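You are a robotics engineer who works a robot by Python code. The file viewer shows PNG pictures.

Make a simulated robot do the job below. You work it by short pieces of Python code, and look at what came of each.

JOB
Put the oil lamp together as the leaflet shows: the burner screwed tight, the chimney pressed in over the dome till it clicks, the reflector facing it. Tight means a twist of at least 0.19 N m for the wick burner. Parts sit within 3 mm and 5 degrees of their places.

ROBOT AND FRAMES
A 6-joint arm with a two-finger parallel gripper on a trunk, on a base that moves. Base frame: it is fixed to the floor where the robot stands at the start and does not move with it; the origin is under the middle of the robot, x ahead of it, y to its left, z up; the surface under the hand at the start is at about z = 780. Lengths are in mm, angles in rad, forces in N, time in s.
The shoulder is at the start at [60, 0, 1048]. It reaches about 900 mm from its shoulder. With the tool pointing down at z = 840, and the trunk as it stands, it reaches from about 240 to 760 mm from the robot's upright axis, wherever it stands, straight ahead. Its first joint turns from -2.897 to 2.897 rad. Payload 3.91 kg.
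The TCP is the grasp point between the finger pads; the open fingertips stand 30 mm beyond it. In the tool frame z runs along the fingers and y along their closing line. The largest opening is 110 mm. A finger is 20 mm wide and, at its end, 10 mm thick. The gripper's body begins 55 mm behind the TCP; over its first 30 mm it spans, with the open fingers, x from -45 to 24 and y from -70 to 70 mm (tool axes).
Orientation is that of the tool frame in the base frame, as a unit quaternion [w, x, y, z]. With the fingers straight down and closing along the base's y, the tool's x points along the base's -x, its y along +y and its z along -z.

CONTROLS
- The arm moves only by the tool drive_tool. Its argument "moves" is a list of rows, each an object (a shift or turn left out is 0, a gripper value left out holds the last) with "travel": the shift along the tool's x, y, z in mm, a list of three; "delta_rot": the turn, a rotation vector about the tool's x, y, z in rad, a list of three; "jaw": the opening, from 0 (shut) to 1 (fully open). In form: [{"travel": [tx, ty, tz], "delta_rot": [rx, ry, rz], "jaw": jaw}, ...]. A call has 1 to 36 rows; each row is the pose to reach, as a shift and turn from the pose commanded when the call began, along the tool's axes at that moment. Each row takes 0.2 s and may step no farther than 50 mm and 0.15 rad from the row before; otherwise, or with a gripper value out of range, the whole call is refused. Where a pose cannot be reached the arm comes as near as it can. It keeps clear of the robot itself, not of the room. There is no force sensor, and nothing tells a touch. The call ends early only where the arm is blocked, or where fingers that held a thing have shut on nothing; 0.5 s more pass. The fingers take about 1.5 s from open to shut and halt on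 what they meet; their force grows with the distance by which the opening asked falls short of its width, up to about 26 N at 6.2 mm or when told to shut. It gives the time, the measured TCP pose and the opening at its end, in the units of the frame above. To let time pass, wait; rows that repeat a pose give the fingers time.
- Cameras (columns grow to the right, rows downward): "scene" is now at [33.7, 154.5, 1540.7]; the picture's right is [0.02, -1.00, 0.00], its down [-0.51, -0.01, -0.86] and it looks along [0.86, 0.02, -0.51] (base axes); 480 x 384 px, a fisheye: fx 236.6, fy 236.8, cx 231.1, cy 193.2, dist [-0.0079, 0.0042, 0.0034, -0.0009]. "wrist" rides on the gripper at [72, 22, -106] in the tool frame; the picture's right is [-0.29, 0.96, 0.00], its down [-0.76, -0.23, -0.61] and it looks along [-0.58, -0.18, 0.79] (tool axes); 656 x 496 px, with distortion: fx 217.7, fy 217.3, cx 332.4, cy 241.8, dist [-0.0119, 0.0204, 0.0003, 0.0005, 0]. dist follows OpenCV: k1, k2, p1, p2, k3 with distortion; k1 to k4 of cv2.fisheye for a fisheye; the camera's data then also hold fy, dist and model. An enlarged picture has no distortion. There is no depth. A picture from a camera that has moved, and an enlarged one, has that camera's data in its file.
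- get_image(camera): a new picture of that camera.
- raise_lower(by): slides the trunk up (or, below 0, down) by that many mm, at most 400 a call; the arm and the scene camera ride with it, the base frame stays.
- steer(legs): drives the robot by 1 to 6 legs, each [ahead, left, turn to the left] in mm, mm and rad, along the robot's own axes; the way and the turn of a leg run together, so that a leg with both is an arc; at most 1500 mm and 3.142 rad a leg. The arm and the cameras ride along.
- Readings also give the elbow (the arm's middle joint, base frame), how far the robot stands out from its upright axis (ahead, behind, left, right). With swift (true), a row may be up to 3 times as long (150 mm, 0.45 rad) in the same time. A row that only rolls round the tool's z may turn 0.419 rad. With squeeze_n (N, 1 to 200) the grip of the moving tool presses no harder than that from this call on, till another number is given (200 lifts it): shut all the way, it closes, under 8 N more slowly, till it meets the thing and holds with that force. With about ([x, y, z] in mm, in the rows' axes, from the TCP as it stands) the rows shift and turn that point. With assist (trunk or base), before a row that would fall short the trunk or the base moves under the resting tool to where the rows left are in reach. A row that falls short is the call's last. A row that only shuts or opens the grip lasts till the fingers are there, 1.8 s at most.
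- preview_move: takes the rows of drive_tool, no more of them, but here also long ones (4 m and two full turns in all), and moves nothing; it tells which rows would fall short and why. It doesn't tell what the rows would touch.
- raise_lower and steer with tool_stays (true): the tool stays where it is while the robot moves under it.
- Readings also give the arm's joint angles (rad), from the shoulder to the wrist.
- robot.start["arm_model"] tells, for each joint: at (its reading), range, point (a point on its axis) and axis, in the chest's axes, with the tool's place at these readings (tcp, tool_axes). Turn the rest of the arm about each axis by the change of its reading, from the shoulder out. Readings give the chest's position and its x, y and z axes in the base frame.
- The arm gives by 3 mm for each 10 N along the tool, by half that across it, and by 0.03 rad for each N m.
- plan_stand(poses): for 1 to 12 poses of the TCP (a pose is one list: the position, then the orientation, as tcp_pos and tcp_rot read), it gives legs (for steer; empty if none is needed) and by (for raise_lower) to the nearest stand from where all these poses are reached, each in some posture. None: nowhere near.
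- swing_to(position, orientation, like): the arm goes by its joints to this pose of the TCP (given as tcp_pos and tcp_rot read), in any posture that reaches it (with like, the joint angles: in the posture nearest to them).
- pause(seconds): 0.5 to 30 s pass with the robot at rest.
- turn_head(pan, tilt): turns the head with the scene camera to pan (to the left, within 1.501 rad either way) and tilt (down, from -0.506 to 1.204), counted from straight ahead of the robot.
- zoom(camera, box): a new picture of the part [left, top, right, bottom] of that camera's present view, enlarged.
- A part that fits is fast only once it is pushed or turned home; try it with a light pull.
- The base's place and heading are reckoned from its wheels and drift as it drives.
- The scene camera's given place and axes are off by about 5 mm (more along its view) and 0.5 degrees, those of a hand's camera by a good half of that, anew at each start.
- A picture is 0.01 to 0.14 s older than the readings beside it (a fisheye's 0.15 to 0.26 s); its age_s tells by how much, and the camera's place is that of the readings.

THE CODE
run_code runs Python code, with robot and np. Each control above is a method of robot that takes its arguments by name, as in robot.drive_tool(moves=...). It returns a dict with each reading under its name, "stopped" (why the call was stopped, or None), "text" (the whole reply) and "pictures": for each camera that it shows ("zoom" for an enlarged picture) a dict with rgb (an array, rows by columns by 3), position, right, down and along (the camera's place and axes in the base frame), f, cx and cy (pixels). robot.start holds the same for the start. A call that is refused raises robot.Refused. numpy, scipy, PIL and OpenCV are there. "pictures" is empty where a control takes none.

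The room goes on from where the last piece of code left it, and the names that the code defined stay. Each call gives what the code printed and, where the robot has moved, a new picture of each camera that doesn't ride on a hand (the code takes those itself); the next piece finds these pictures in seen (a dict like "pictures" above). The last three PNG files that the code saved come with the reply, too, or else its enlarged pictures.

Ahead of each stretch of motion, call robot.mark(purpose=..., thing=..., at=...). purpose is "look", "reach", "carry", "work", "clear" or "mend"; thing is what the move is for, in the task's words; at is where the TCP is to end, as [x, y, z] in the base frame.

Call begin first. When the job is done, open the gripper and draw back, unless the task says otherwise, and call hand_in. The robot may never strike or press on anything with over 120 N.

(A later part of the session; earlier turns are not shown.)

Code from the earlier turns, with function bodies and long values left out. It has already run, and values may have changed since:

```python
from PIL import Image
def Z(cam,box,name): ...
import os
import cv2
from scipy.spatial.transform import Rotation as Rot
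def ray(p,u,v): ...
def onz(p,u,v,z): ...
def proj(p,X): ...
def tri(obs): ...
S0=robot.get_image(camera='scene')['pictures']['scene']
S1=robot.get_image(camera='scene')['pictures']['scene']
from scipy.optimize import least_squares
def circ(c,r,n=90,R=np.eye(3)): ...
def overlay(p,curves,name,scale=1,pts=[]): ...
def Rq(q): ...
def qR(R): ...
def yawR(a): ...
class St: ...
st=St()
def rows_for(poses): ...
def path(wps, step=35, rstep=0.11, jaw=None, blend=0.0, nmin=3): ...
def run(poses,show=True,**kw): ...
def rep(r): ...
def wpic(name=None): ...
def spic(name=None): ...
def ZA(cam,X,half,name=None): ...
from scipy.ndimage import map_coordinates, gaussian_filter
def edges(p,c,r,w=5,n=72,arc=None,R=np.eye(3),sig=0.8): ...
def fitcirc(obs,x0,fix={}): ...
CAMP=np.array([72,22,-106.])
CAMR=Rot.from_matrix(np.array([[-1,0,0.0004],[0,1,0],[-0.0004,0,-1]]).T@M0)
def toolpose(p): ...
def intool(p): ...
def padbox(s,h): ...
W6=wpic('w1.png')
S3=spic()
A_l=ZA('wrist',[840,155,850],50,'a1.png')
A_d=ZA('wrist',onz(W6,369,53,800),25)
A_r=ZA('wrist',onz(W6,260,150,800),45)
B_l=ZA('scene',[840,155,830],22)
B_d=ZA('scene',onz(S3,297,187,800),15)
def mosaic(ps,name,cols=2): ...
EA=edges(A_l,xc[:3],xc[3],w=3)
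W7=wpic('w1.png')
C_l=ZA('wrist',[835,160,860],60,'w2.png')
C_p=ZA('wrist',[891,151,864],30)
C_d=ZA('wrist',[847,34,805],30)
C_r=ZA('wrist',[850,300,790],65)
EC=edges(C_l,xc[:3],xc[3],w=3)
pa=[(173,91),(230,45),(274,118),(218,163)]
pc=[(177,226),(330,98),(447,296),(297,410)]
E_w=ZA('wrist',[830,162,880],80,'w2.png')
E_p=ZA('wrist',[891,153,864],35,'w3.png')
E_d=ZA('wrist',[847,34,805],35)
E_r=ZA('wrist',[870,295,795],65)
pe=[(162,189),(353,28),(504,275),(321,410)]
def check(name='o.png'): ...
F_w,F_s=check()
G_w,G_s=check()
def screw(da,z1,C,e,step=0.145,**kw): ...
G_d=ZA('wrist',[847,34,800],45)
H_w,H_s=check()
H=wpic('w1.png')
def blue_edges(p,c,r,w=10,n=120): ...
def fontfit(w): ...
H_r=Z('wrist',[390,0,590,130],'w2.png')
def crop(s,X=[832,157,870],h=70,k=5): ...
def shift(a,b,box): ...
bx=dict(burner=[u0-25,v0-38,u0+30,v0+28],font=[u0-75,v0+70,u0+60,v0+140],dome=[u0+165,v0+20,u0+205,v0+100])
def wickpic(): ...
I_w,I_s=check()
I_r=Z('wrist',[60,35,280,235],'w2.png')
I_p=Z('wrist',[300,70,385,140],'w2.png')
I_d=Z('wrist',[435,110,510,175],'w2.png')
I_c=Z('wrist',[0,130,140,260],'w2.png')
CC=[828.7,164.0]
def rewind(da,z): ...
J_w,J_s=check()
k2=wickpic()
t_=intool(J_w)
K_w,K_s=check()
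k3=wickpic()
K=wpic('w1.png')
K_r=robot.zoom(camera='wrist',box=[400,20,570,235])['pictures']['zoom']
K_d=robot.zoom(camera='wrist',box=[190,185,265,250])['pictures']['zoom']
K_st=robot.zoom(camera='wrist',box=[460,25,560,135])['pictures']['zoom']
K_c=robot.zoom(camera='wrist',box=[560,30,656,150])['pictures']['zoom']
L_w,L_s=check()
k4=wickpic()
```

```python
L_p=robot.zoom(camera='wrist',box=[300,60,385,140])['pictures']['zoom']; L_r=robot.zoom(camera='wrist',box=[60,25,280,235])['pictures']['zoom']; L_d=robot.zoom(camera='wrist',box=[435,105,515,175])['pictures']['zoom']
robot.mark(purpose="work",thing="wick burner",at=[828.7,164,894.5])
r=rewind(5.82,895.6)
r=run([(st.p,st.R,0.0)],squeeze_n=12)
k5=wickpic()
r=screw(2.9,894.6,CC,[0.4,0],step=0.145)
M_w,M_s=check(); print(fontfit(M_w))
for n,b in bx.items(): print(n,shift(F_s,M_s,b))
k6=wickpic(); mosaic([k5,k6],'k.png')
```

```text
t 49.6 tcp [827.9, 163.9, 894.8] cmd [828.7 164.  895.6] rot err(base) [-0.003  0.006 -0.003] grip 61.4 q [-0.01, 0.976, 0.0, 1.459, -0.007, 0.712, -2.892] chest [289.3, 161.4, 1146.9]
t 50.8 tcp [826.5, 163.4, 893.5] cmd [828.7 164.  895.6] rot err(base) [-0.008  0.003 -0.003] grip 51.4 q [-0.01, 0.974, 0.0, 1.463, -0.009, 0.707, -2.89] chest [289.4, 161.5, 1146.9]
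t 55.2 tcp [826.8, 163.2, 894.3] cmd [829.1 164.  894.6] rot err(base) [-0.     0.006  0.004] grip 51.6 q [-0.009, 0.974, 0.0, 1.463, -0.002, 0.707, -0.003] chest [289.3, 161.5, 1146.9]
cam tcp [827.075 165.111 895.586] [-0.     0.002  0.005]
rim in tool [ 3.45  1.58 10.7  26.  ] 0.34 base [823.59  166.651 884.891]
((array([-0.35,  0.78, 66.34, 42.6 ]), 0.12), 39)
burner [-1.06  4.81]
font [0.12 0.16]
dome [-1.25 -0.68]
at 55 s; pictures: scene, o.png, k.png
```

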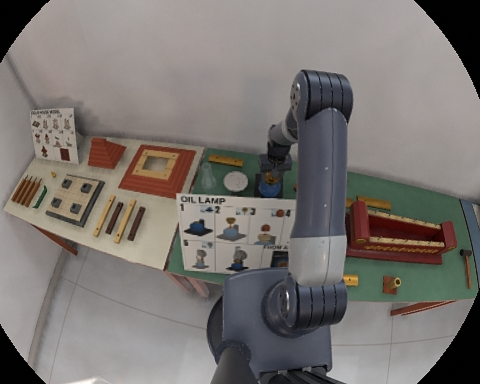

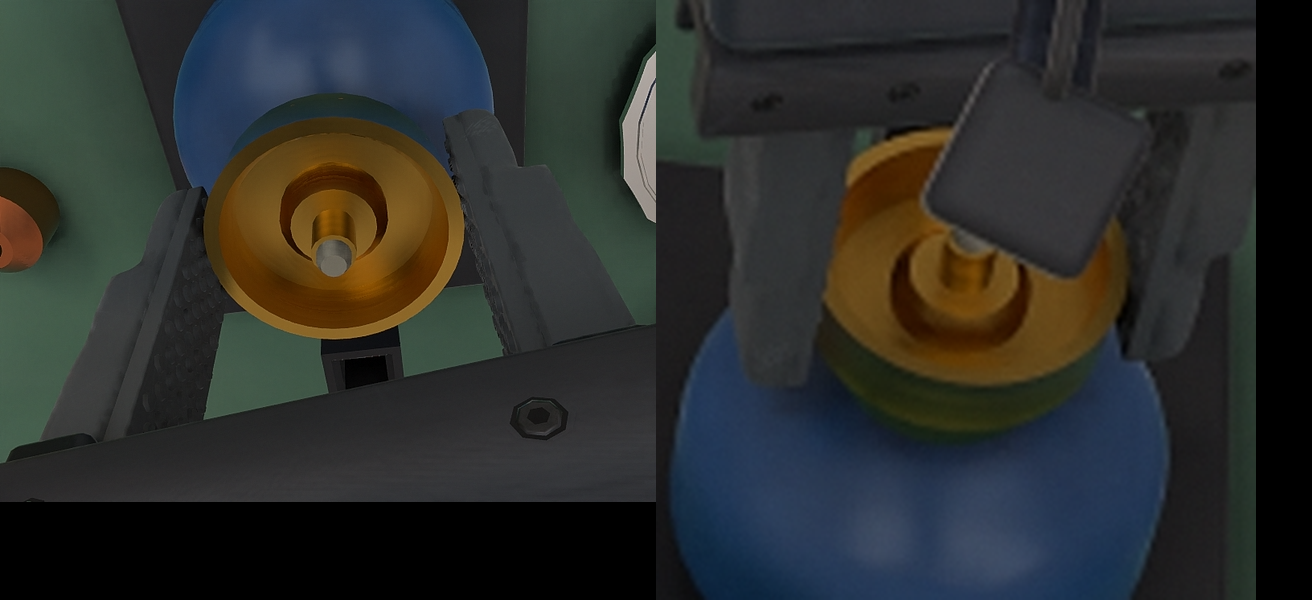

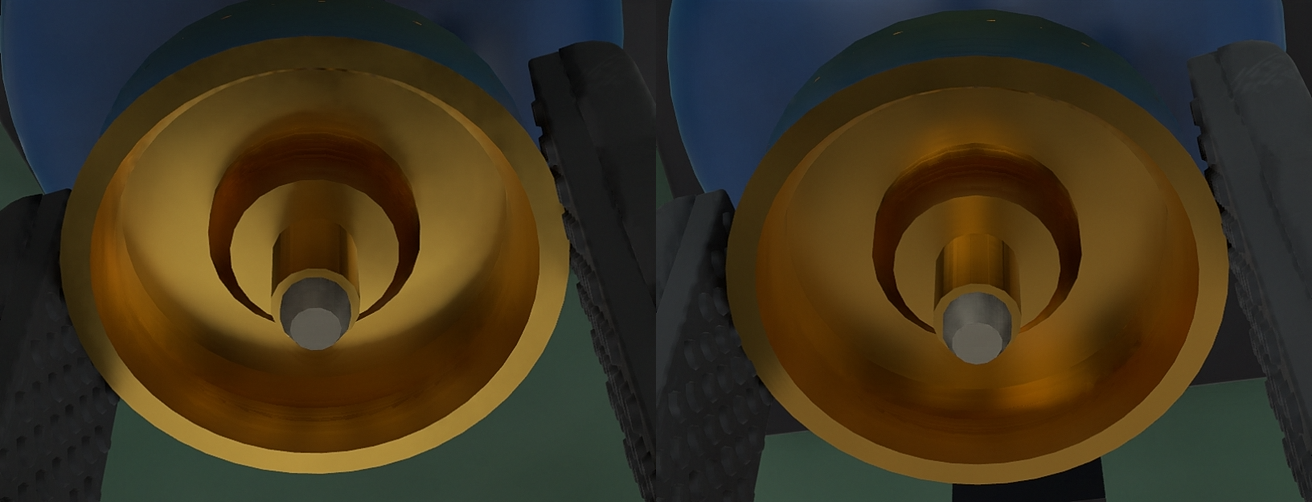

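```python
robot.mark(purpose="work",thing="wick burner",at=[828.7,164,894.6])
r=screw(0.3,894.6,CC,[0.4,0],step=0.05,squeeze_n=19)
st.rim=[1.5,1.3,10]
N_w,N_s=check(); print(fontfit(N_w))
for n,b in bx.items(): print(n,shift(F_s,N_s,b))
k7=wickpic(); mosaic([k6,k7],'k.png')
```

```text
t 57.0 tcp [828.4, 162.5, 894.4] cmd [829.1 163.9 894.6] rot err(base) [-0.002  0.002  0.001] grip 51.1 q [-0.009, 0.976, 0.0, 1.459, -0.003, 0.71, 0.3] chest [289.4, 161.5, 1146.9]
cam tcp [827.407 164.381 894.165] [-0.     0.002  0.001]
rim in tool [ 2.3   1.29  8.93 26.  ] 0.01 base [825.557 166.278 885.239]
((array([ 0.66,  0.86, 65.64, 42.6 ]), 0.12), 37)
burner [-0.58  4.75]
font [0.61 0.19]
dome [-1.3  -0.84]
at 57 s; pictures: scene, o.png, k.png
```

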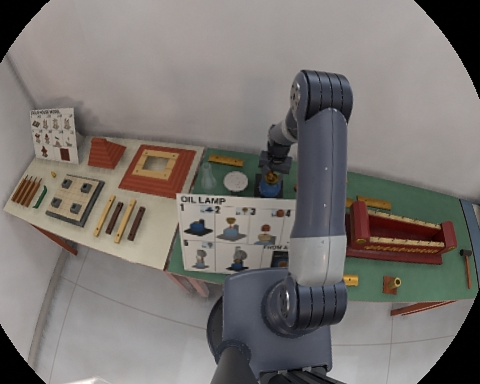

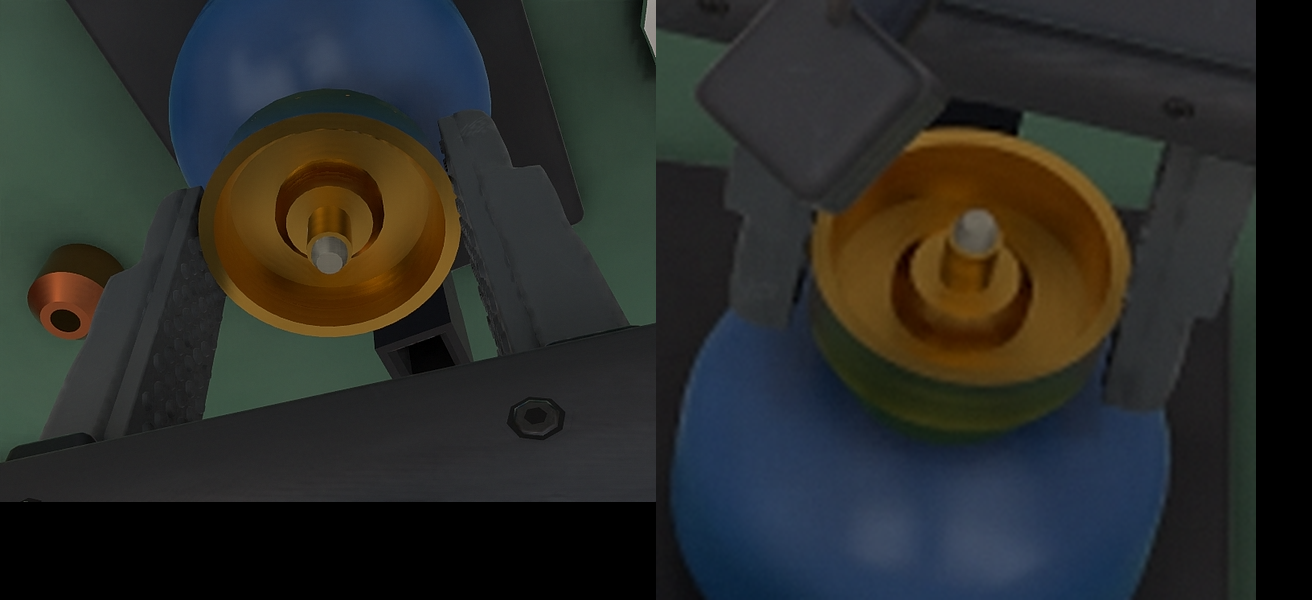

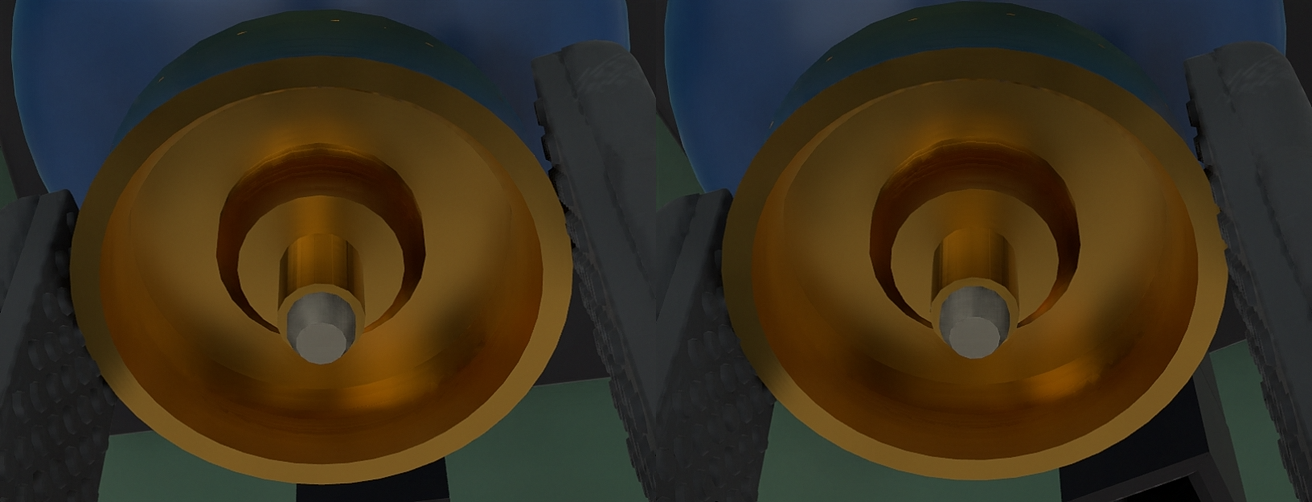

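```python
robot.mark(purpose="work",thing="wick burner",at=[829,164,899])
r=run(path([(st.p+[0,0,4.5],st.R)]))
st.rim=[2.3,1.3,9.3]
O_w,O_s=check(); print(fontfit(O_w))
for n,b in bx.items(): print(n,shift(F_s,O_s,b))
```

```text
t 57.7 tcp [827.3, 163.4, 895.2] cmd [829.1 163.9 899.1] rot err(base) [-0.003  0.006 -0.005] grip 51.2 q [-0.009, 0.974, 0.0, 1.457, -0.003, 0.716, 0.305] chest [290.0, 162.1, 1146.4]
cam tcp [828.39 164.14 895.66] [-0.003  0.006 -0.005]
rim in tool [ 2.45  1.33  9.51 26.  ] 0.04 base [826.385 166.105 886.155]
((array([ 0.43,  0.94, 66.28, 42.6 ]), 0.1), 35)
burner [-0.51  4.67]
font [0.67 0.13]
dome [-1.26 -0.98]
at 58 s; pictures: scene, o.png
```

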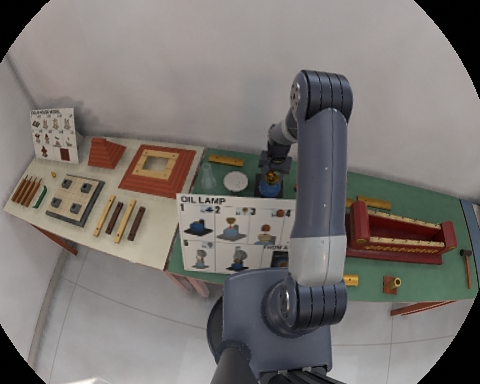

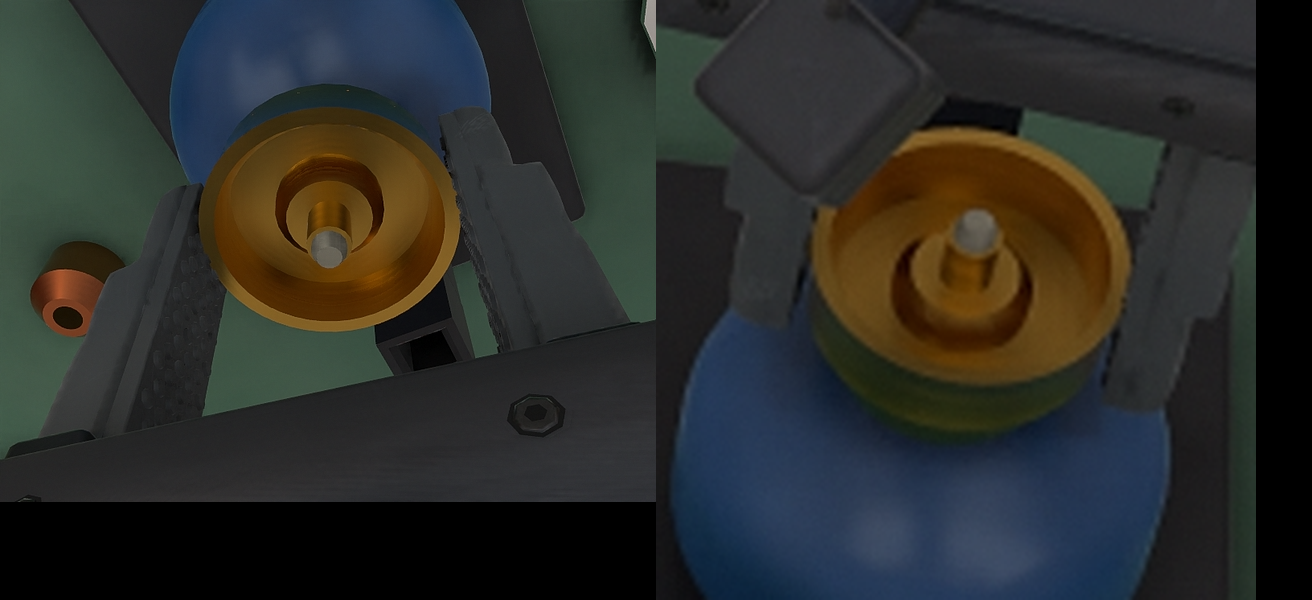

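```python
views=dict(A=(W6,[807.9,149.1,1179.8]),C=(C_l,[829.0,159.9,999.1]),E=(E_w,[830.3,161.7,917.4]),F=(F_w,[830.3,162.9,900.2]),G=(G_w,[827.4,162.8,899.7]),H=(H_w,[826.4,164.5,897.9]),I=(I_w,[828.8,163.3,897.1]),J=(J_w,[827.9,163.7,898.8]),K=(K_w,[828.2,163.6,897.0]),L=(L_w,[827.9,163.7,895.3]),N=(N_w,[828.4,162.5,894.4]))
def holefit(p,uv,z=807):
    c=onz(p,*uv,z); r0=5.5
    for w in (6,3):
        E=edges(p,c,r0,w=w,n=24); xx,e=fitcirc([(p,E)],list(c)+[r0],{2:z}); c=xx[:3]; r0=xx[3]
    return E,xx,e
def darkhole(p,X):
    q=proj(p,X)[0]; s=np.linalg.norm(proj(p,np.array(X)+[5,0,0])[0]-q)
    im=gaussian_filter(p['rgb'][...,0].astype(float),1); from scipy.ndimage import label,center_of_mass
    lab,n=label(im<70); best=None
    for i in range(1,n+1):
        a=(lab==i).sum()
        if s*s<a<9*s*s:
            c=np.array(center_of_mass(lab==i))[::-1]; d=np.linalg.norm(c-q)
            if best is None or d<best[0]: best=(d,c)
    return best[1]
cobs=[]; ims=[]
for v,p in dict(A=A_d,C=C_d,E=E_d,G=G_d,I=I_d,K=K_d,L=L_d,H=H_w,N=N_w).items():
    uv=darkhole(p,[846,35,807]); E,xx,e=holefit(p,uv); print(v,xx,e); cobs.append((v,p,'dhole',E,0))
    ims.append(overlay(p,[circ(xx[:3],xx[3])],None,0.6))
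mosaic(ims,'A.png',3)
cobs+=[('A',A_l,'collar',EA[::3],0),('C',C_l,'collar',EC[::3],0)]
rimt=dict(F=([0.63,1.22,10.86],3.9),G=([0.74,1.28,10.65],3.45),H=([0.62,1.24,10.64],2.85),I=([0.75,1.2,10.15],2.2),J=([3.65,1.19,9.81],2.2),K=([3.54,1.25,9.58],1.25),L=([3.3,1.26,9.68],0.32),N=([2.3,1.29,8.93],0))
for v,(c,dz) in rimt.items(): cobs.append((v,views[v][0],'rim',edges(intool(views[v][0]),c,26,w=3,n=24),dz))
mosaic([E_r,L_r,L_p,H_r],'B.png')
```

```text
A [847.21  33.71 807.     5.43] 0.01
C [846.81  34.47 807.     5.43] 0.01
E [846.29  32.36 807.     5.46] 0.01
G [843.39  34.07 807.     5.46] 0.0
I [848.22  34.55 807.     5.44] 0.02
K [842.9   36.9  807.     5.45] 0.01
L [846.59  36.06 807.     5.46] 0.01
H [844.8   35.84 807.     5.43] 0.01
N [842.91  38.37 807.     5.39] 0.02
at 58 s; pictures: A.png, B.png
```

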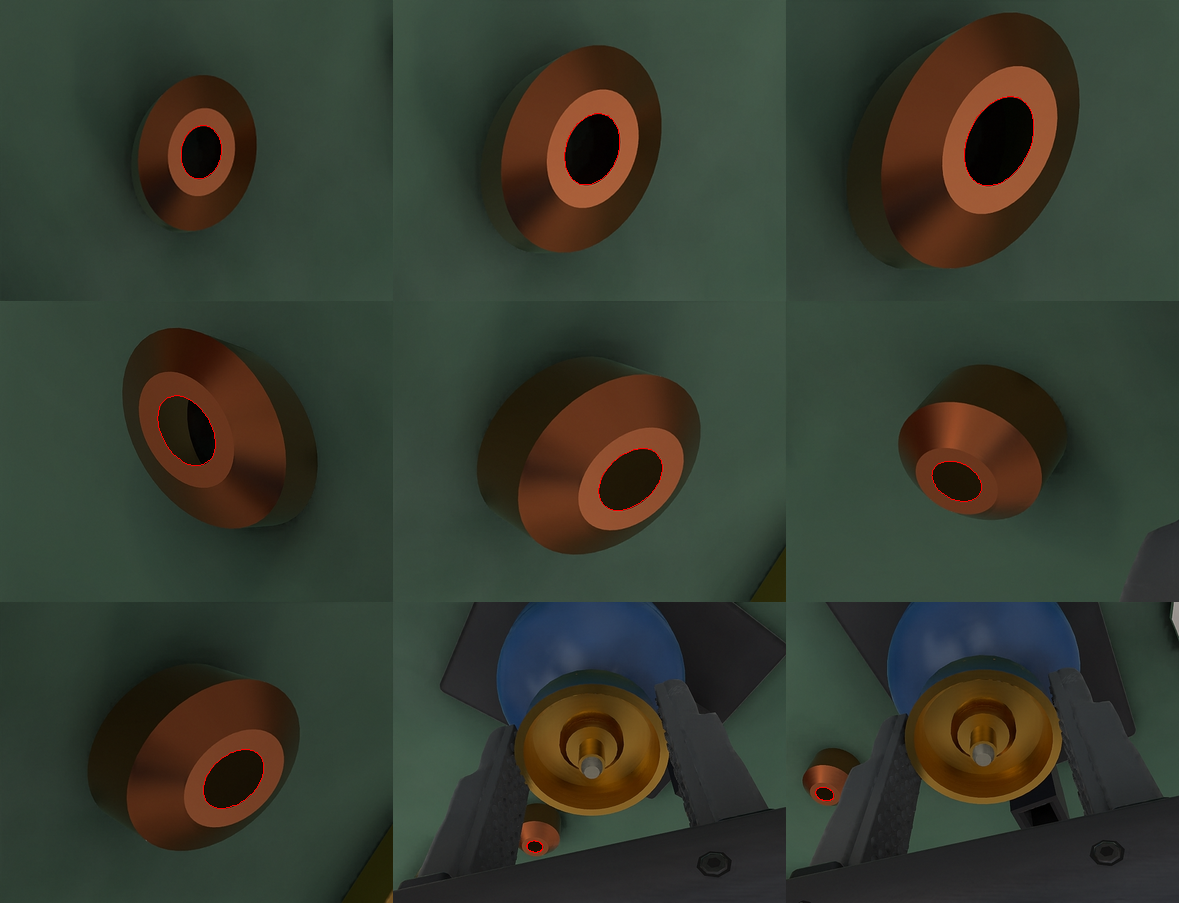

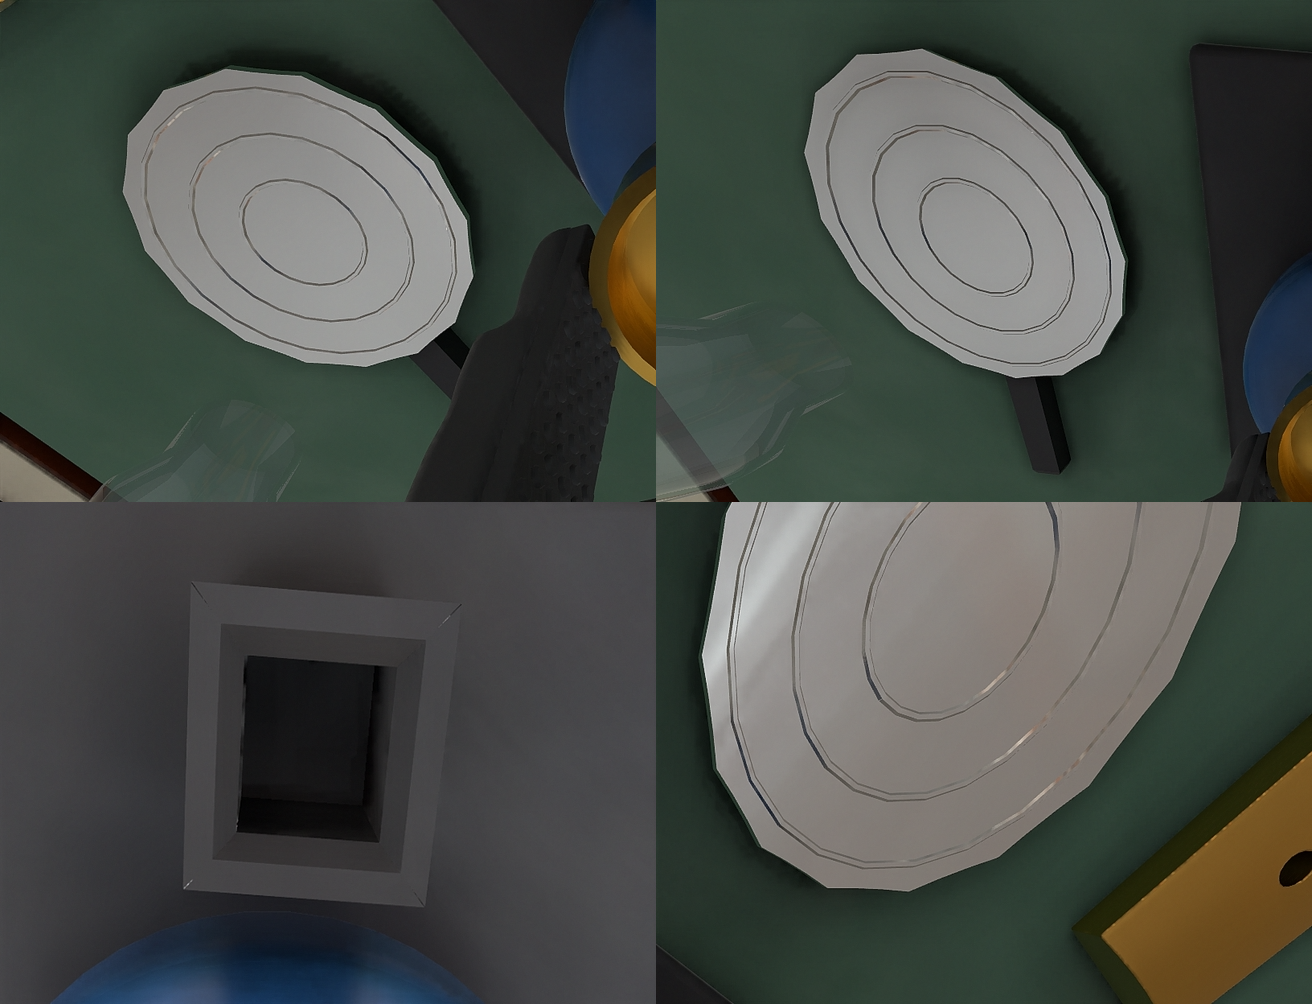

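```python
def polyverts(p,X,n=16):
    im=gaussian_filter(p['rgb'][...,0].astype(float),0.6); q=proj(p,X)[0]
    th=(np.median(im[int(q[1])-8:int(q[1])+8,int(q[0])-8:int(q[0])+8])+45)/2
    big=cv2.resize(im,None,fx=3,fy=3,interpolation=cv2.INTER_CUBIC)
    m=cv2.morphologyEx((big>th).astype(np.uint8),cv2.MORPH_CLOSE,np.ones((5,5),np.uint8))
    cs,_=cv2.findContours(m,cv2.RETR_EXTERNAL,cv2.CHAIN_APPROX_NONE)
    c=[c for c in cs if cv2.pointPolygonTest(c,(float(q[0]*3),float(q[1]*3)),False)>0][0]
    for eps in np.arange(2,20,.25):
        a=cv2.approxPolyDP(c,eps,True)
        if len(a)<=n: break
    c=c[:,0].astype(float); a=a[:,0]; idx=[int(np.argmin(np.linalg.norm(c-v,axis=1))) for v in a]; L=[]
    for i in range(len(a)):
        i0,i1=idx[i],idx[(i+1)%len(a)]; N=(i1-i0)%len(c); seg=c[(i0+np.arange(int(N*.2),int(N*.8)))%len(c)]
        m_=seg.mean(0); nn=np.linalg.svd(seg-m_)[2][1]; L.append((nn,nn@m_))
    V=np.array([np.linalg.solve([L[i-1][0],L[i][0]],[L[i-1][1],L[i][1]]) for i in range(len(a))])
    return (V+.5)/3-.5
pobs=[]
for v,p in dict(A=A_r,C=C_r,E=E_r,I=I_r,K=K_r,L=L_r).items():
    V=polyverts(p,[877,295,797]); Q=np.array([onz(p,*q,797) for q in V]); c=Q.mean(0); ang=np.degrees(np.arctan2(Q[:,1]-c[1],Q[:,0]-c[0]))
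    print(v,len(V),c,np.linalg.norm(Q-c,axis=1).mean(),(ang%22.5).round(0))
    for q,a in zip(V,ang): pobs.append((v,p,'r%d'%(int(round((a-166.5)/22.5))%16),q))
for v,p,pp in (('A',A_l,pa),('C',C_p,pc),('E',E_p,pe),('I',I_p,[(840-656,61),(1141-656,86),(1099-656,420),(830-656,401)]),('L',L_p,[(191,581-502),(462,603-502),(425,907-502),(183,890-502)])):
    for i,q in enumerate(pp): pobs.append((v,p,'p%d'%i,q))
for q in [(702-656,656-502),(717-656,769-502),(762-656,846-502),(828-656,887-502),(909-656,891-502),(999-656,857-502),(1090-656,785-502),(1173-656,680-502)]:
    Q=onz(H_r,*q,797); a=np.degrees(np.arctan2(Q[1]-297,Q[0]-876)); pobs.append(('H',H_r,'r%d'%(int(round((a-166.5)/22.5))%16),q))
vn=list(views); pn=sorted({o[2] for o in pobs})
V0={v:((toolpose(views[v][0])[0]+np.array(views[v][1]))/2,toolpose(views[v][0])[1]) for v in vn}
def camdir(p,uv):
    uv=np.atleast_2d(np.array(uv,float)); return np.c_[(uv[:,0]-p['cx'])/p['f'],(uv[:,1]-p['cy'])/p['f'],np.ones(len(uv))]
P0=np.array([np.mean([onz(p,*q,860 if n[0]=='p' else 797) for v,p,m,q in pobs if m==n],0) for n in pn])
def unpack(x):
    k=6; d=x[k:k+6*len(vn)].reshape(-1,6); k+=6*len(vn); P=x[k:k+3*len(pn)].reshape(-1,3); k+=3*len(pn)
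    return x[:6],d,P,x[k:]
def res(x,rep=False):
    cam,d,P,g=unpack(x); cR=CAMR*Rot.from_rotvec(cam[3:]/1000); cP=CAMP+CAMR.apply(cam[:3]); T={}
    for i,v in enumerate(vn):
        R=Rot.from_rotvec(d[i,3:]/1000)*V0[v][1]; T[v]=(V0[v][0]+d[i,:3]+R.apply(cP),(R*cR).as_matrix())
    out=[cam[:3]/[2,2,3.5],cam[3:]/4,(d[:,:3]/0.5).ravel(),(d[:,3:]/1.8).ravel()]
    pr=[]
    for v,p,n,q in pobs:
        o,M=T[v]; c=M.T@(P[pn.index(n)]-o); pr.append((c[:2]/c[2]-camdir(p,q)[0,:2])*p['f']/1.0)
    out.append(np.ravel(pr))
    circs=dict(dhole=g[0:4],collar=g[4:8],rim=np.r_[g[4:6],g[8:10]]); cr=[]
    for v,p,n,E,dz in cobs:
        o,M=T[v]; D=camdir(p,E)@M.T; c=circs[n]; X=o+D*((c[2]+dz-o[2])/D[:,2])[:,None]
        cr.append((np.linalg.norm(X[:,:2]-c[:2],axis=1)-c[3])/(0.5 if n=='rim' else 0.25))
    if rep: print('pt rms',np.sqrt(np.mean(np.square(pr))),'circ',[round(float(np.median(np.abs(c))),2) for c in cr])
    return np.concatenate(out+cr)
x0=np.r_[np.zeros(6+6*len(vn)),P0.ravel(),[845,35,807,5.45,828.5,163.5,861,14,885.5,26]]
s=least_squares(res,x0,loss='soft_l1',f_scale=1.5); res(s.x,True)
cam,d,PP,g=unpack(s.x); sd=np.sqrt(np.diag(np.linalg.inv(s.jac.T@s.jac)))
print('cam',cam,sd[:6]); print(d.round(1)); print('g',g,sd[-10:])
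for n,P in zip(pn,PP): print(n,P)
```

```text
A 16 [877.727 295.096 797.   ] 50.440243324669794 [11. 11. 11. 11. 11. 11. 11. 11. 11. 11. 11. 10. 11. 11. 11. 11.]
C 16 [877.913 295.532 797.   ] 50.38619321080657 [11. 11. 11. 11. 11. 11. 11. 11. 11. 11. 11. 11. 11. 11. 11. 11.]
E 16 [877.301 294.11  797.   ] 50.45117053939133 [11. 11. 11. 11. 11. 11. 11. 11. 11. 11. 11. 11. 11. 11. 11. 11.]
I 16 [879.472 295.722 797.   ] 50.19307562745042 [11. 11. 11. 11. 11. 11. 11. 11. 11. 11. 11. 11. 11. 11. 11. 11.]
K 16 [873.23  297.887 797.   ] 50.19992380526001 [11. 11. 11. 11. 11. 11. 11. 11. 11. 11. 11. 11. 11. 11. 11. 11.]
L 16 [878.344 297.687 797.   ] 50.326506292755575 [11. 11. 11. 11. 11. 11. 11. 11. 11. 11. 11. 11. 11. 11. 11. 11.]
pt rms 0.4182408866320764 circ [0.06, 0.06, 0.05, 0.08, 0.07, 0.09, 0.03, 0.21, 0.18, 0.15, 0.11, 0.05, 0.08, 0.12, 0.14, 0.21, 0.1, 0.14, 0.08]
cam [-0.351  1.119  2.645  0.085 -0.256 -0.706] [0.364 1.814 2.402 1.282 2.483 3.178]
[[-0.3  0.3 -0.1  0.3  0.4 -1.6]
 [ 0.   0.1  0.4 -1.1  0.1  0. ]
 [ 0.   0.9 -0.3  0.3 -0.4 -0.9]
 [ 0.2 -0.5 -0.1 -0.1 -0.1  0. ]
 [ 0.1 -0.6 -0.1  0.1  0.2 -0.4]
 [ 0.1  0.4 -0.2  0.7  0.5  2. ]
 [ 0.1  0.4  0.5  0.8  0.6 -0.4]
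 [-0.5 -0.1 -0.3 -0.2 -0.1 -0. ]
 [ 0.2 -0.2  0.1  1.4 -0.5  0.8]
 [-0.  -0.9  0.1  0.1  0.   1.5]
 [-0.1  0.1  0.2 -1.2  0.2 -0.6]]
g [844.865  36.129 806.64    5.411 828.295 163.392 861.834  13.842 883.206
  26.188] [0.54  0.346 3.028 0.021 0.18  0.199 3.028 0.051 2.999 0.089]
p0 [902.04  164.509 859.923]
p1 [899.151 142.626 859.98 ]
p2 [877.381 145.609 860.599]
p3 [880.23  167.364 860.495]
r0 [826.273 307.48  795.156]
r1 [826.227 287.749 795.215]
r10 [917.791 325.231 795.316]
r11 [903.882 339.035 795.546]
r12 [885.719 346.64  795.537]
r13 [866.093 346.802 795.444]
r14 [847.866 339.46  795.33 ]
r15 [833.879 325.696 795.17 ]
r2 [833.587 269.528 795.226]
r3 [847.38  255.502 795.392]
r4 [865.684 248.048 794.934]
r5 [885.373 247.931 795.01 ]
r6 [903.613 255.32  795.183]
r7 [917.638 269.18  795.393]
r8 [925.195 287.402 795.282]
r9 [925.219 306.746 795.751]
at 58 s; pictures: none, as the robot has not moved
```

```python
cR=CAMR*Rot.from_rotvec(cam[3:]/1000); cP=CAMP+CAMR.apply(cam[:3]); print(cP)
VP={v:(V0[v][0]+d[i,:3],Rot.from_rotvec(d[i,3:]/1000)*V0[v][1]) for i,v in enumerate(vn)}
def withpose(p,P,R):
    q=dict(p); q['position']=P+R.apply(cP); q['right'],q['down'],q['along']=(R*cR).as_matrix().T; return q
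def cal(p,v=None):
    if v: return withpose(p,*VP[v])
    P,R=toolpose(p); P=(P+np.array(st.last['tcp_pos']))/2; R=Rot.concatenate([R,Rq(st.last['tcp_rot'])]).mean()
    q=withpose(p,P,R); q['P']=P; q['R']=R; return q
def ctool(p): return withpose(p,np.zeros(3),Rot.identity())
AX=np.array([828.3,163.4]); DM=np.array([844.87,36.13])
def prof(ax,rz): return [circ(np.r_[ax,z],r_) for r_,z in rz]
def rzfit(p,ax,pts,z0,r0): 
    xx,e=fitcirc([(p,pts)],[ax[0],ax[1],z0,r0],{0:ax[0],1:ax[1]}); return xx[3],xx[2],e
Kd=cal(K_d,'K'); Id=cal(I_d,'I')
print('shoulder',rzfit(Id,DM,[(209,828-502),(430,625-502),(513,715-502),(305,924-502),(290,685-502)],798,16))
print('bottom',rzfit(Id,DM,[(140,785-502),(325,595-502),(200,655-502)],780,16))
print('shoulder',rzfit(Kd,DM,[(188,740-502),(272,670-502),(427,795-502),(345,867-502)],798,16))
print('bottom',rzfit(Kd,DM,[(328,607-502),(469,720-502),(420,638-502)],780,16))
kk=withpose(k7,*VP['N'])
print('boss top',rzfit(kk,AX,[(891-656,255),(974-656,190),(1057-656,255)],878,9))
print('boss foot',rzfit(kk,AX,[(974-656,141),(880-656,195),(1068-656,195),(915-656,157),(1033-656,157)],872,12))
print('rim inner',rzfit(kk,AX,[(751-656,262),(974-656,78),(1198-656,262),(974-656,456)],883,22))
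k4c=withpose(k4,*VP['L'])
print('floor',rzfit(k4c,AX,[(780-656,205),(1164-656,205),(820-656,118),(1125-656,118)],871,22))
mosaic([overlay(Id,prof(DM,[(16.5,798.6),(16.5,780),(9,806.6)]),None,1),overlay(k4c,prof(AX,[(23,883.2),(22.5,871),(12.5,871),(9.3,879)]),None,1)],'o.png')
```

```text
[  69.716   20.938 -104.577]
shoulder (np.float64(16.1), np.float64(798.85), 0.11)
bottom (np.float64(16.12), np.float64(779.46), 0.0)
shoulder (np.float64(16.22), np.float64(798.56), 0.06)
bottom (np.float64(15.83), np.float64(778.41), 0.07)
boss top (np.float64(8.92), np.float64(878.46), 0.0)
boss foot (np.float64(11.35), np.float64(872.08), 0.02)
rim inner (np.float64(23.11), np.float64(882.77), 0.12)
floor (np.float64(20.96), np.float64(875.45), 0.19)
at 58 s; pictures: o.png
```

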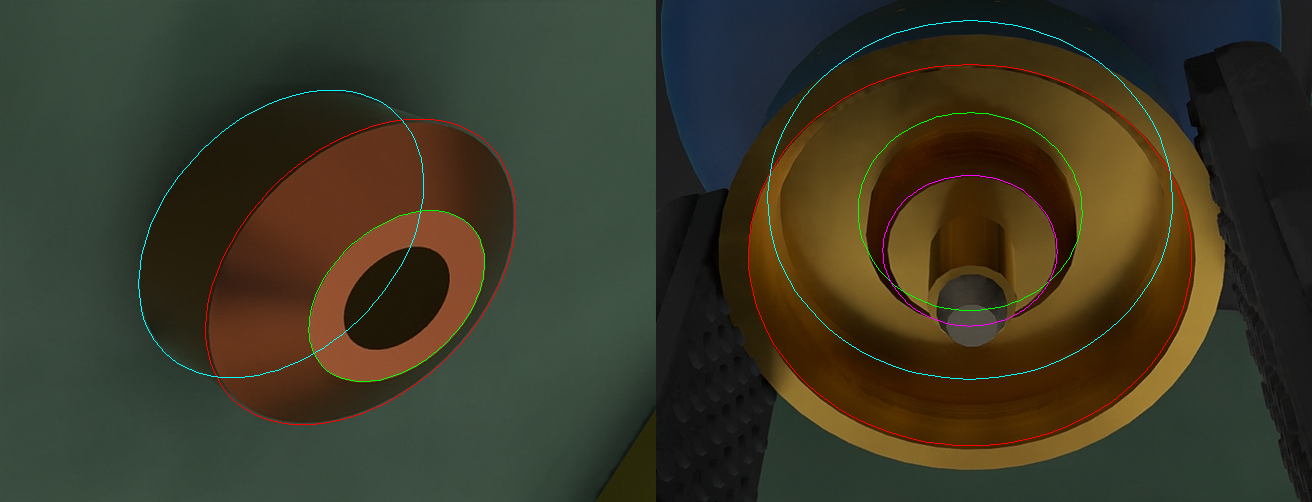

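```python
robot.mark(purpose="clear",thing="wick burner",at=[829,164,940])
r=run([(st.p,st.R,0.57)],squeeze_n=200,show=False)
robot.mark(purpose="reach",thing="dome",at=[845,36,824])
r=run(path([([829,164,952],st.R),([845.3,36.3,945],st.R),([845.3,36.3,842],st.R)],step=30,blend=0.9))
Q_w=cal(ZA('wrist',[845,36,805],70))
uv=darkhole(Q_w,[845,36,806.6]); E,xx,e=holefit(Q_w,uv,806.6); print(xx,e,Q_w['P'])
overlay(Q_w,prof(DM,[(16.1,798.7),(16.1,779.6),(9,806.6)]),'o.png',1.4)
```

```text
t 61.3 tcp [843.4, 34.0, 842.1] cmd [845.3  36.3 842. ] rot err(base) [-0.003  0.004 -0.005] grip 62.2 q [0.243, 1.143, 0.0, 1.302, -0.003, 0.698, 0.054] chest [290.0, 160.6, 1147.2]
Traceback (most recent call last):
  File "code40", line 6, in <module>
    uv=darkhole(Q_w,[845,36,806.6]); E,xx,e=holefit(Q_w,uv,806.6); print(xx,e,Q_w['P'])
  File "code37", line 16, in darkhole
    return best[1]
           ~~~~^^^
TypeError: 'NoneType' object is not subscriptable
at 61 s; pictures: scene, 202_zoom.png
```

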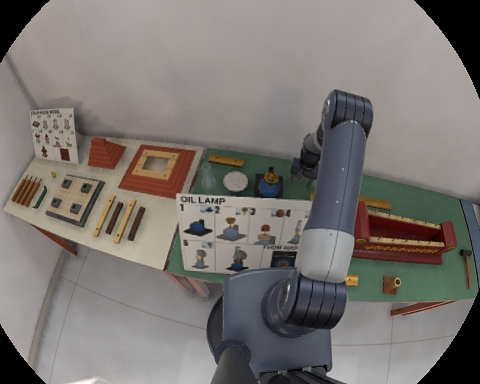

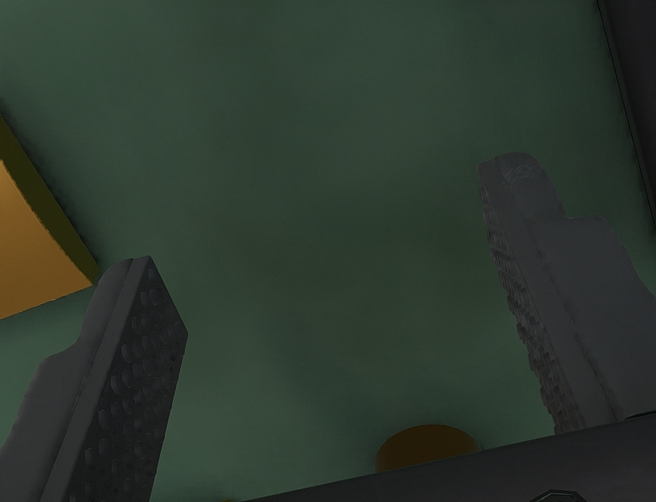

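```python
Q=wpic('w1.png'); print({k:v for k,v in Q.items() if k!='rgb'})
Q_s=ZA('scene',[860,60,810],40)
Image.fromarray(Q_s['rgb']).resize((960,960),Image.LANCZOS).save('s1.png')
print(onz(Q_w,428,425,780))
```

```text
{'position': array([781.4,  77.8, 947.6]), 'right': array([ 0.559,  0.829, -0.004]), 'down': array([ 0.661, -0.443,  0.606]), 'along': array([ 0.5  , -0.342, -0.795]), 'f': 217.7, 'cx': 332.4, 'cy': 241.8, 'fy': 217.3, 'dist': array([-0.012,  0.02 ,  0.   ,  0.001,  0.   ]), 'model': 'radial', 'age_s': 0.052}
[919.541  19.682 780.   ]
at 61 s; pictures: w1.png, s1.png
```

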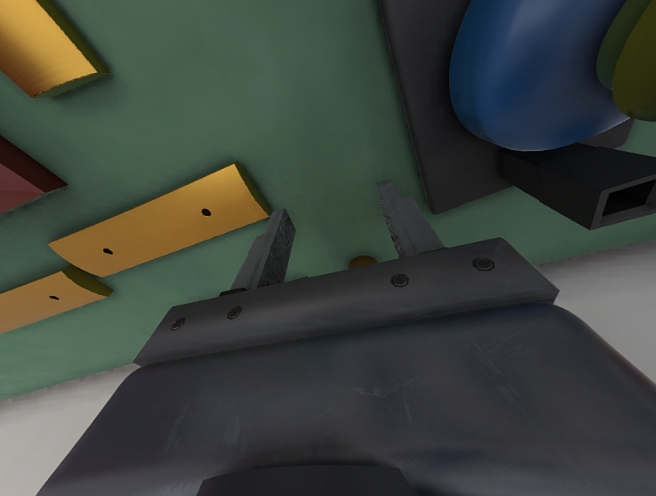

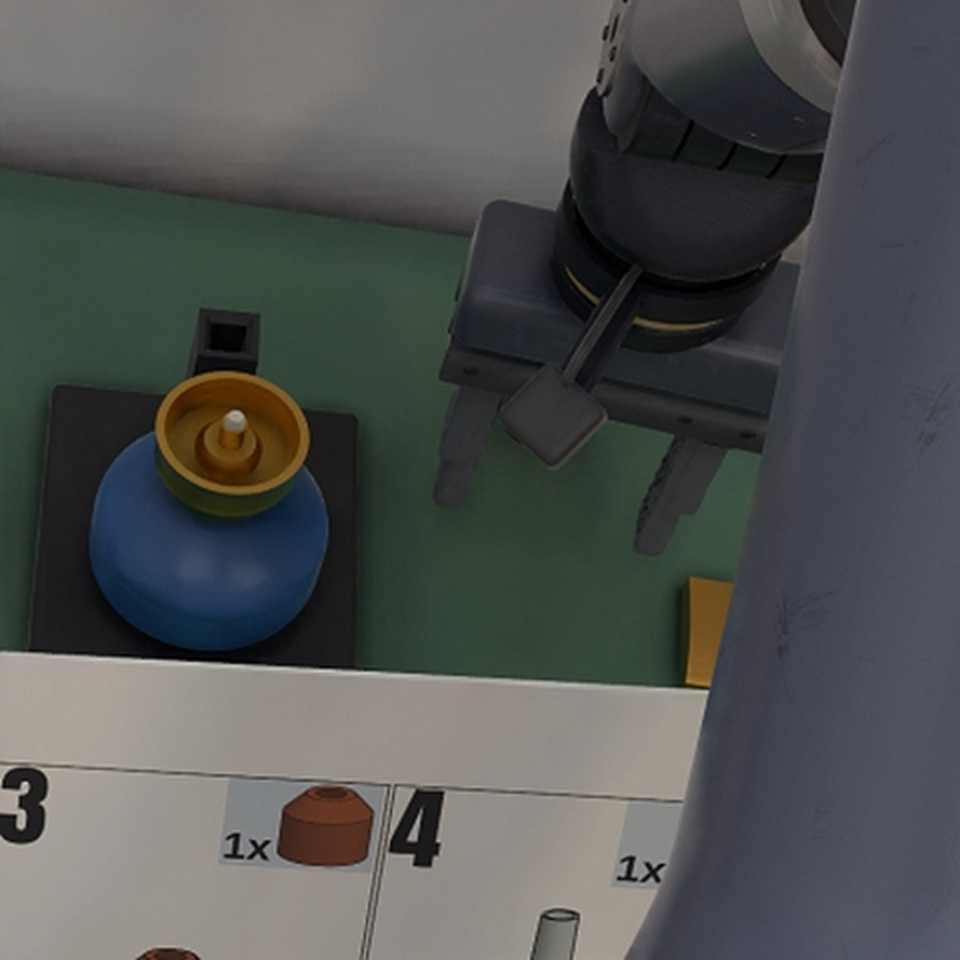

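```python
for p_,pts in ((Q_s,[(0,85),(232,118)]),(B_l,[(20,0),(479,66)])):
    print([onz(p_,*q,780) for q in pts])
W7c=cal(W7,'C'); W6c=cal(W6,'A'); Hc=cal(H,'H'); Kc=cal(K,'K'); Qc=cal(Q)
for p_,pts in ((W7c,[(36,119),(147,0)]),(Kc,[(0,318),(150,300),(600,280)])):
    print([onz(p_,*q,780) for q in pts])
th=np.radians(-11.2); nW=np.array([np.cos(th),np.sin(th),0]); tW=np.array([-np.sin(th),np.cos(th),0])
def wallimg(p,dd,s0,s1,z0,z1,res=3):
    S,Zz=np.meshgrid(np.arange(s1,s0,-res),np.arange(z1,z0,-res)); X=dd*nW+S[...,None]*tW+Zz[...,None]*np.array([0,0,1.])
    q=proj(p,X.reshape(-1,3)); g_=p['rgb'].astype(float).mean(2)
    return map_coordinates(g_,[q[:,1],q[:,0]],order=1).reshape(S.shape)
def hp(a): return gaussian_filter(a,2)-gaussian_filter(a,8)
for a,b in ((S0,S3),(S1,S3)):
    out=[]
    for dd in range(950,1130,10):
        A_=hp(wallimg(a,dd,450,1300,930,1400))[12:-12,12:-12]; B_=hp(wallimg(b,dd,450,1300,930,1400))[12:-12,12:-12]
        out.append((dd,round(float(np.corrcoef(A_.ravel(),B_.ravel())[0,1]),2)))
    print(out)
print('dome',nW@[934,13,0],'post',nW@[890,155,0],'table back',nW@onz(W7c,36,119,780))
print('bar',onz(B_d,850-480,92,795),onz(B_d,843-480,148,795),onz(B_d,843-480,158,780))
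```

```text
[array([1046.791,  219.169,  780.   ]), array([1009.433,   27.344,  780.   ])]
[array([1056.45,  261.8 ,  780.  ]), array([1002.781,  -11.131,  780.   ])]
[array([1082.838,  433.164,  780.   ]), array([1043.363,  219.985,  780.   ])]
[array([ 915.064, -416.112,  780.   ]), array([ 949.224, -177.613,  780.   ]), array([1095.538,  482.001,  780.   ])]
[(950, 0.33), (960, 0.43), (970, 0.51), (980, 0.54), (990, 0.56), (1000, 0.57), (1010, 0.57), (1020, 0.57), (1030, 0.56), (1040, 0.54), (1050, 0.51), (1060, 0.48), (1070, 0.45), (1080, 0.41), (1090, 0.38), (1100, 0.35), (1110, 0.31), (1120, 0.28)]
[(950, 0.37), (960, 0.43), (970, 0.49), (980, 0.54), (990, 0.59), (1000, 0.58), (1010, 0.58), (1020, 0.59), (1030, 0.59), (1040, 0.59), (1050, 0.58), (1060, 0.57), (1070, 0.52), (1080, 0.41), (1090, 0.31), (1100, 0.23), (1110, 0.17), (1120, 0.13)]
dome 913.6870685302853 post 842.9437638216849 table back 978.0802071586079
bar [952.985 -59.792 795.   ] [912.636 -47.818 795.   ] [916.865 -53.162 780.   ]
at 61 s; pictures: none, as the robot has not moved
```

```python
robot.mark(purpose="reach",thing="dome",at=[934,14,824])
r=run(path([([880,28,858],st.R),([932,15.5,850],st.R)],step=25,blend=1.0,jaw=0.5))
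Q_w=cal(ZA('wrist',[934,14,805],70,'w2.png')); Q=wpic('w1.png')
```

```text
t 63.1 tcp [928.7, 13.3, 850.0] cmd [932.   15.5 850. ] rot err(base) [-0.003  0.004 -0.005] grip 55.0 q [0.244, 1.297, 0.0, 0.887, -0.003, 0.96, 0.052] chest [290.2, 160.6, 1147.2]
at 63 s; pictures: scene, w2.png, w1.png
```

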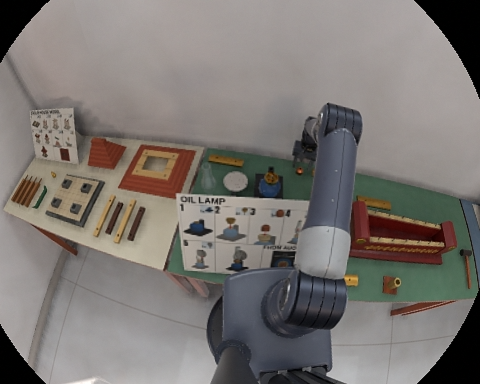

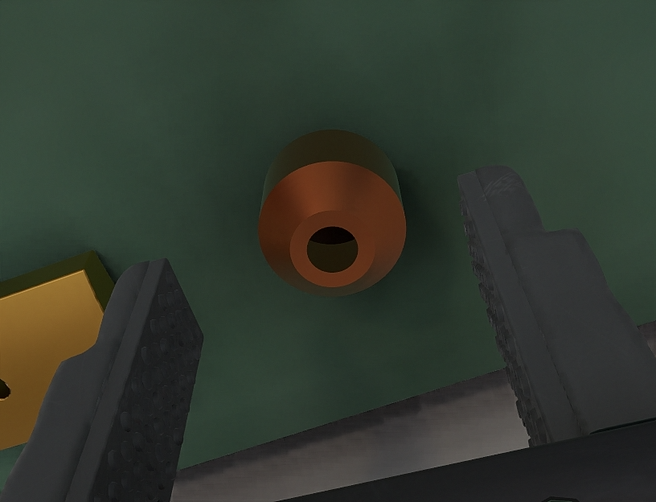

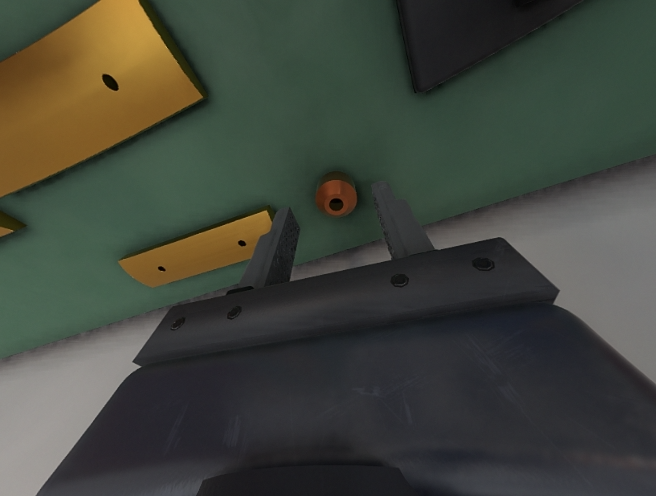

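```python
E,xx,e=holefit(Q_w,(332,249),806.6); print(xx,e,Q_w['P'])
def domefit(p,c,w=6):
    xi,e=fitcirc([(p,edges(p,c,16.1,w=w))],list(c)+[16.1],{3:16.1})
    return fitcirc([(p,edges(p,xi[:3],16.1,w=2.5))],xi,{3:16.1})
print(domefit(Q_w,[xx[0],xx[1],798.7],4))
tgt=np.array([xx[0],xx[1],823.0]); off=st.p-Q_w['P']; print(off)
robot.mark(purpose="reach",thing="dome",at=[float(v) for v in tgt])
r=run(path([(tgt+off*[0.8,0.9,0],st.R)],step=12,jaw=0.42))
R_w=cal(ZA('wrist',[934,14,800],60)); print(R_w['P'])
c=R_w['R'].inv().apply(np.array([xx[0],xx[1],798.7])-R_w['P']); tR=ctool(R_w); xi,e=domefit(tR,c); print('dome shoulder in tool',xi,e)
h=r['grip_width']/2+1
overlay(tR,[circ(xi[:3],16.1),padbox(1,h),padbox(-1,h)],'o.png',1.5)
```

```text
[933.96  13.26 806.6    5.4 ] 0.01 [929.286  13.873 849.34 ]
(array([933.55,  13.51, 799.48,  16.1 ]), 0.01)
[2.714 1.627 0.66 ]
t 64.4 tcp [933.7, 13.3, 822.9] cmd [936.1  14.7 823. ] rot err(base) [-0.001  0.006 -0.005] grip 45.8 q [0.241, 1.365, 0.0, 0.831, -0.003, 0.949, 0.056] chest [290.2, 160.6, 1147.2]
[933.946  13.446 822.887]
dome shoulder in tool [ 0.45 -0.63 23.07 16.1 ] 0.02
at 64 s; pictures: scene, o.png
```

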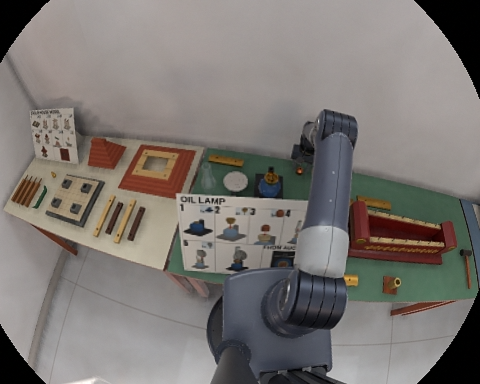

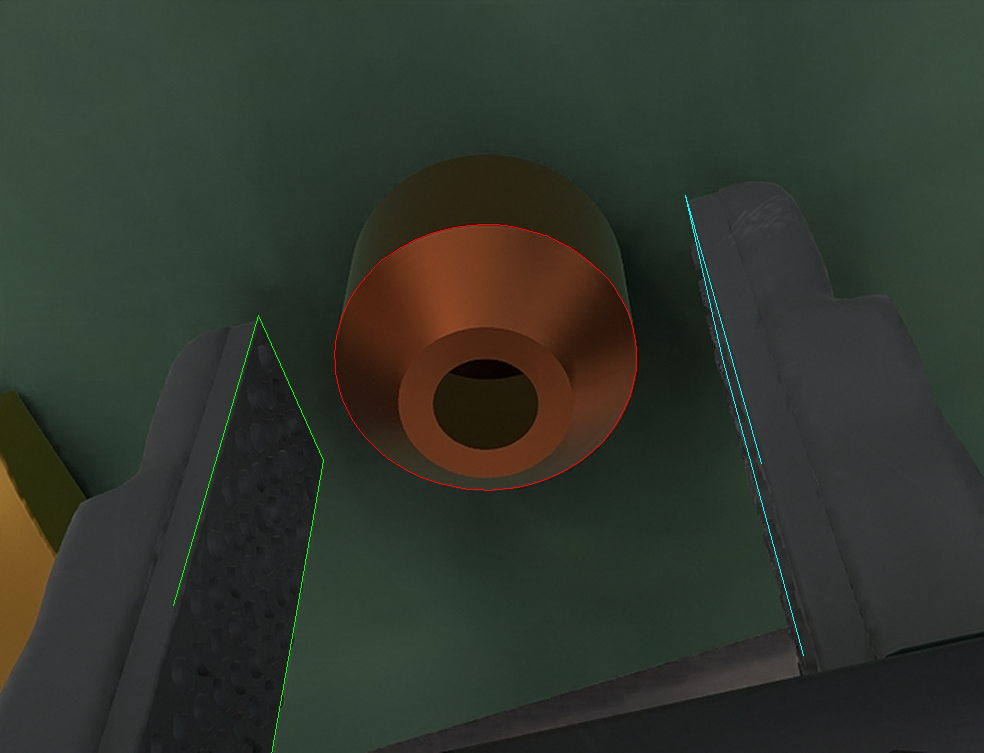

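```python
r=run([(st.p,st.R,0.0)],squeeze_n=15)
if 28<r['grip_width']<34:
    robot.mark(purpose="carry",thing="dome",at=[828.3,163.4,913])
    r=run(path([([934,17,880],st.R),([865,115,965],st.R),([828.8,164,965],st.R)],step=32,blend=1.0))
    S_w=cal(ZA('wrist',[828.3,163.4,900],60)); print(S_w['P'])
    tS=ctool(S_w); xd,e=domefit(tS,[0.4,0,23.1]); print('dome shoulder in tool',xd,e,'base',S_w['P']+S_w['R'].apply(xd[:3]))
    overlay(S_w,prof(AX,[(26.19,883.2),(23.1,883.2)]),'o.png',1.5)
```

```text
t 65.6 tcp [933.2, 13.4, 823.1] cmd [936.1  14.7 823. ] rot err(base) [-0.002  0.    -0.005] grip 31.6 q [0.241, 1.361, 0.0, 0.841, -0.003, 0.939, 0.056] chest [290.1, 160.6, 1147.3]
t 68.0 tcp [826.6, 160.3, 963.2] cmd [828.8 164.  965. ] rot err(base) [-0.005  0.007 -0.007] grip 31.6 q [-0.005, 0.829, 0.0, 1.47, -0.005, 0.85, 0.302] chest [289.8, 161.1, 1147.2]
[826.643 161.511 963.221]
dome shoulder in tool [-0.05  0.07 23.48 16.1 ] 0.04 base [826.572 161.461 939.741]
at 68 s; pictures: scene, o.png
```

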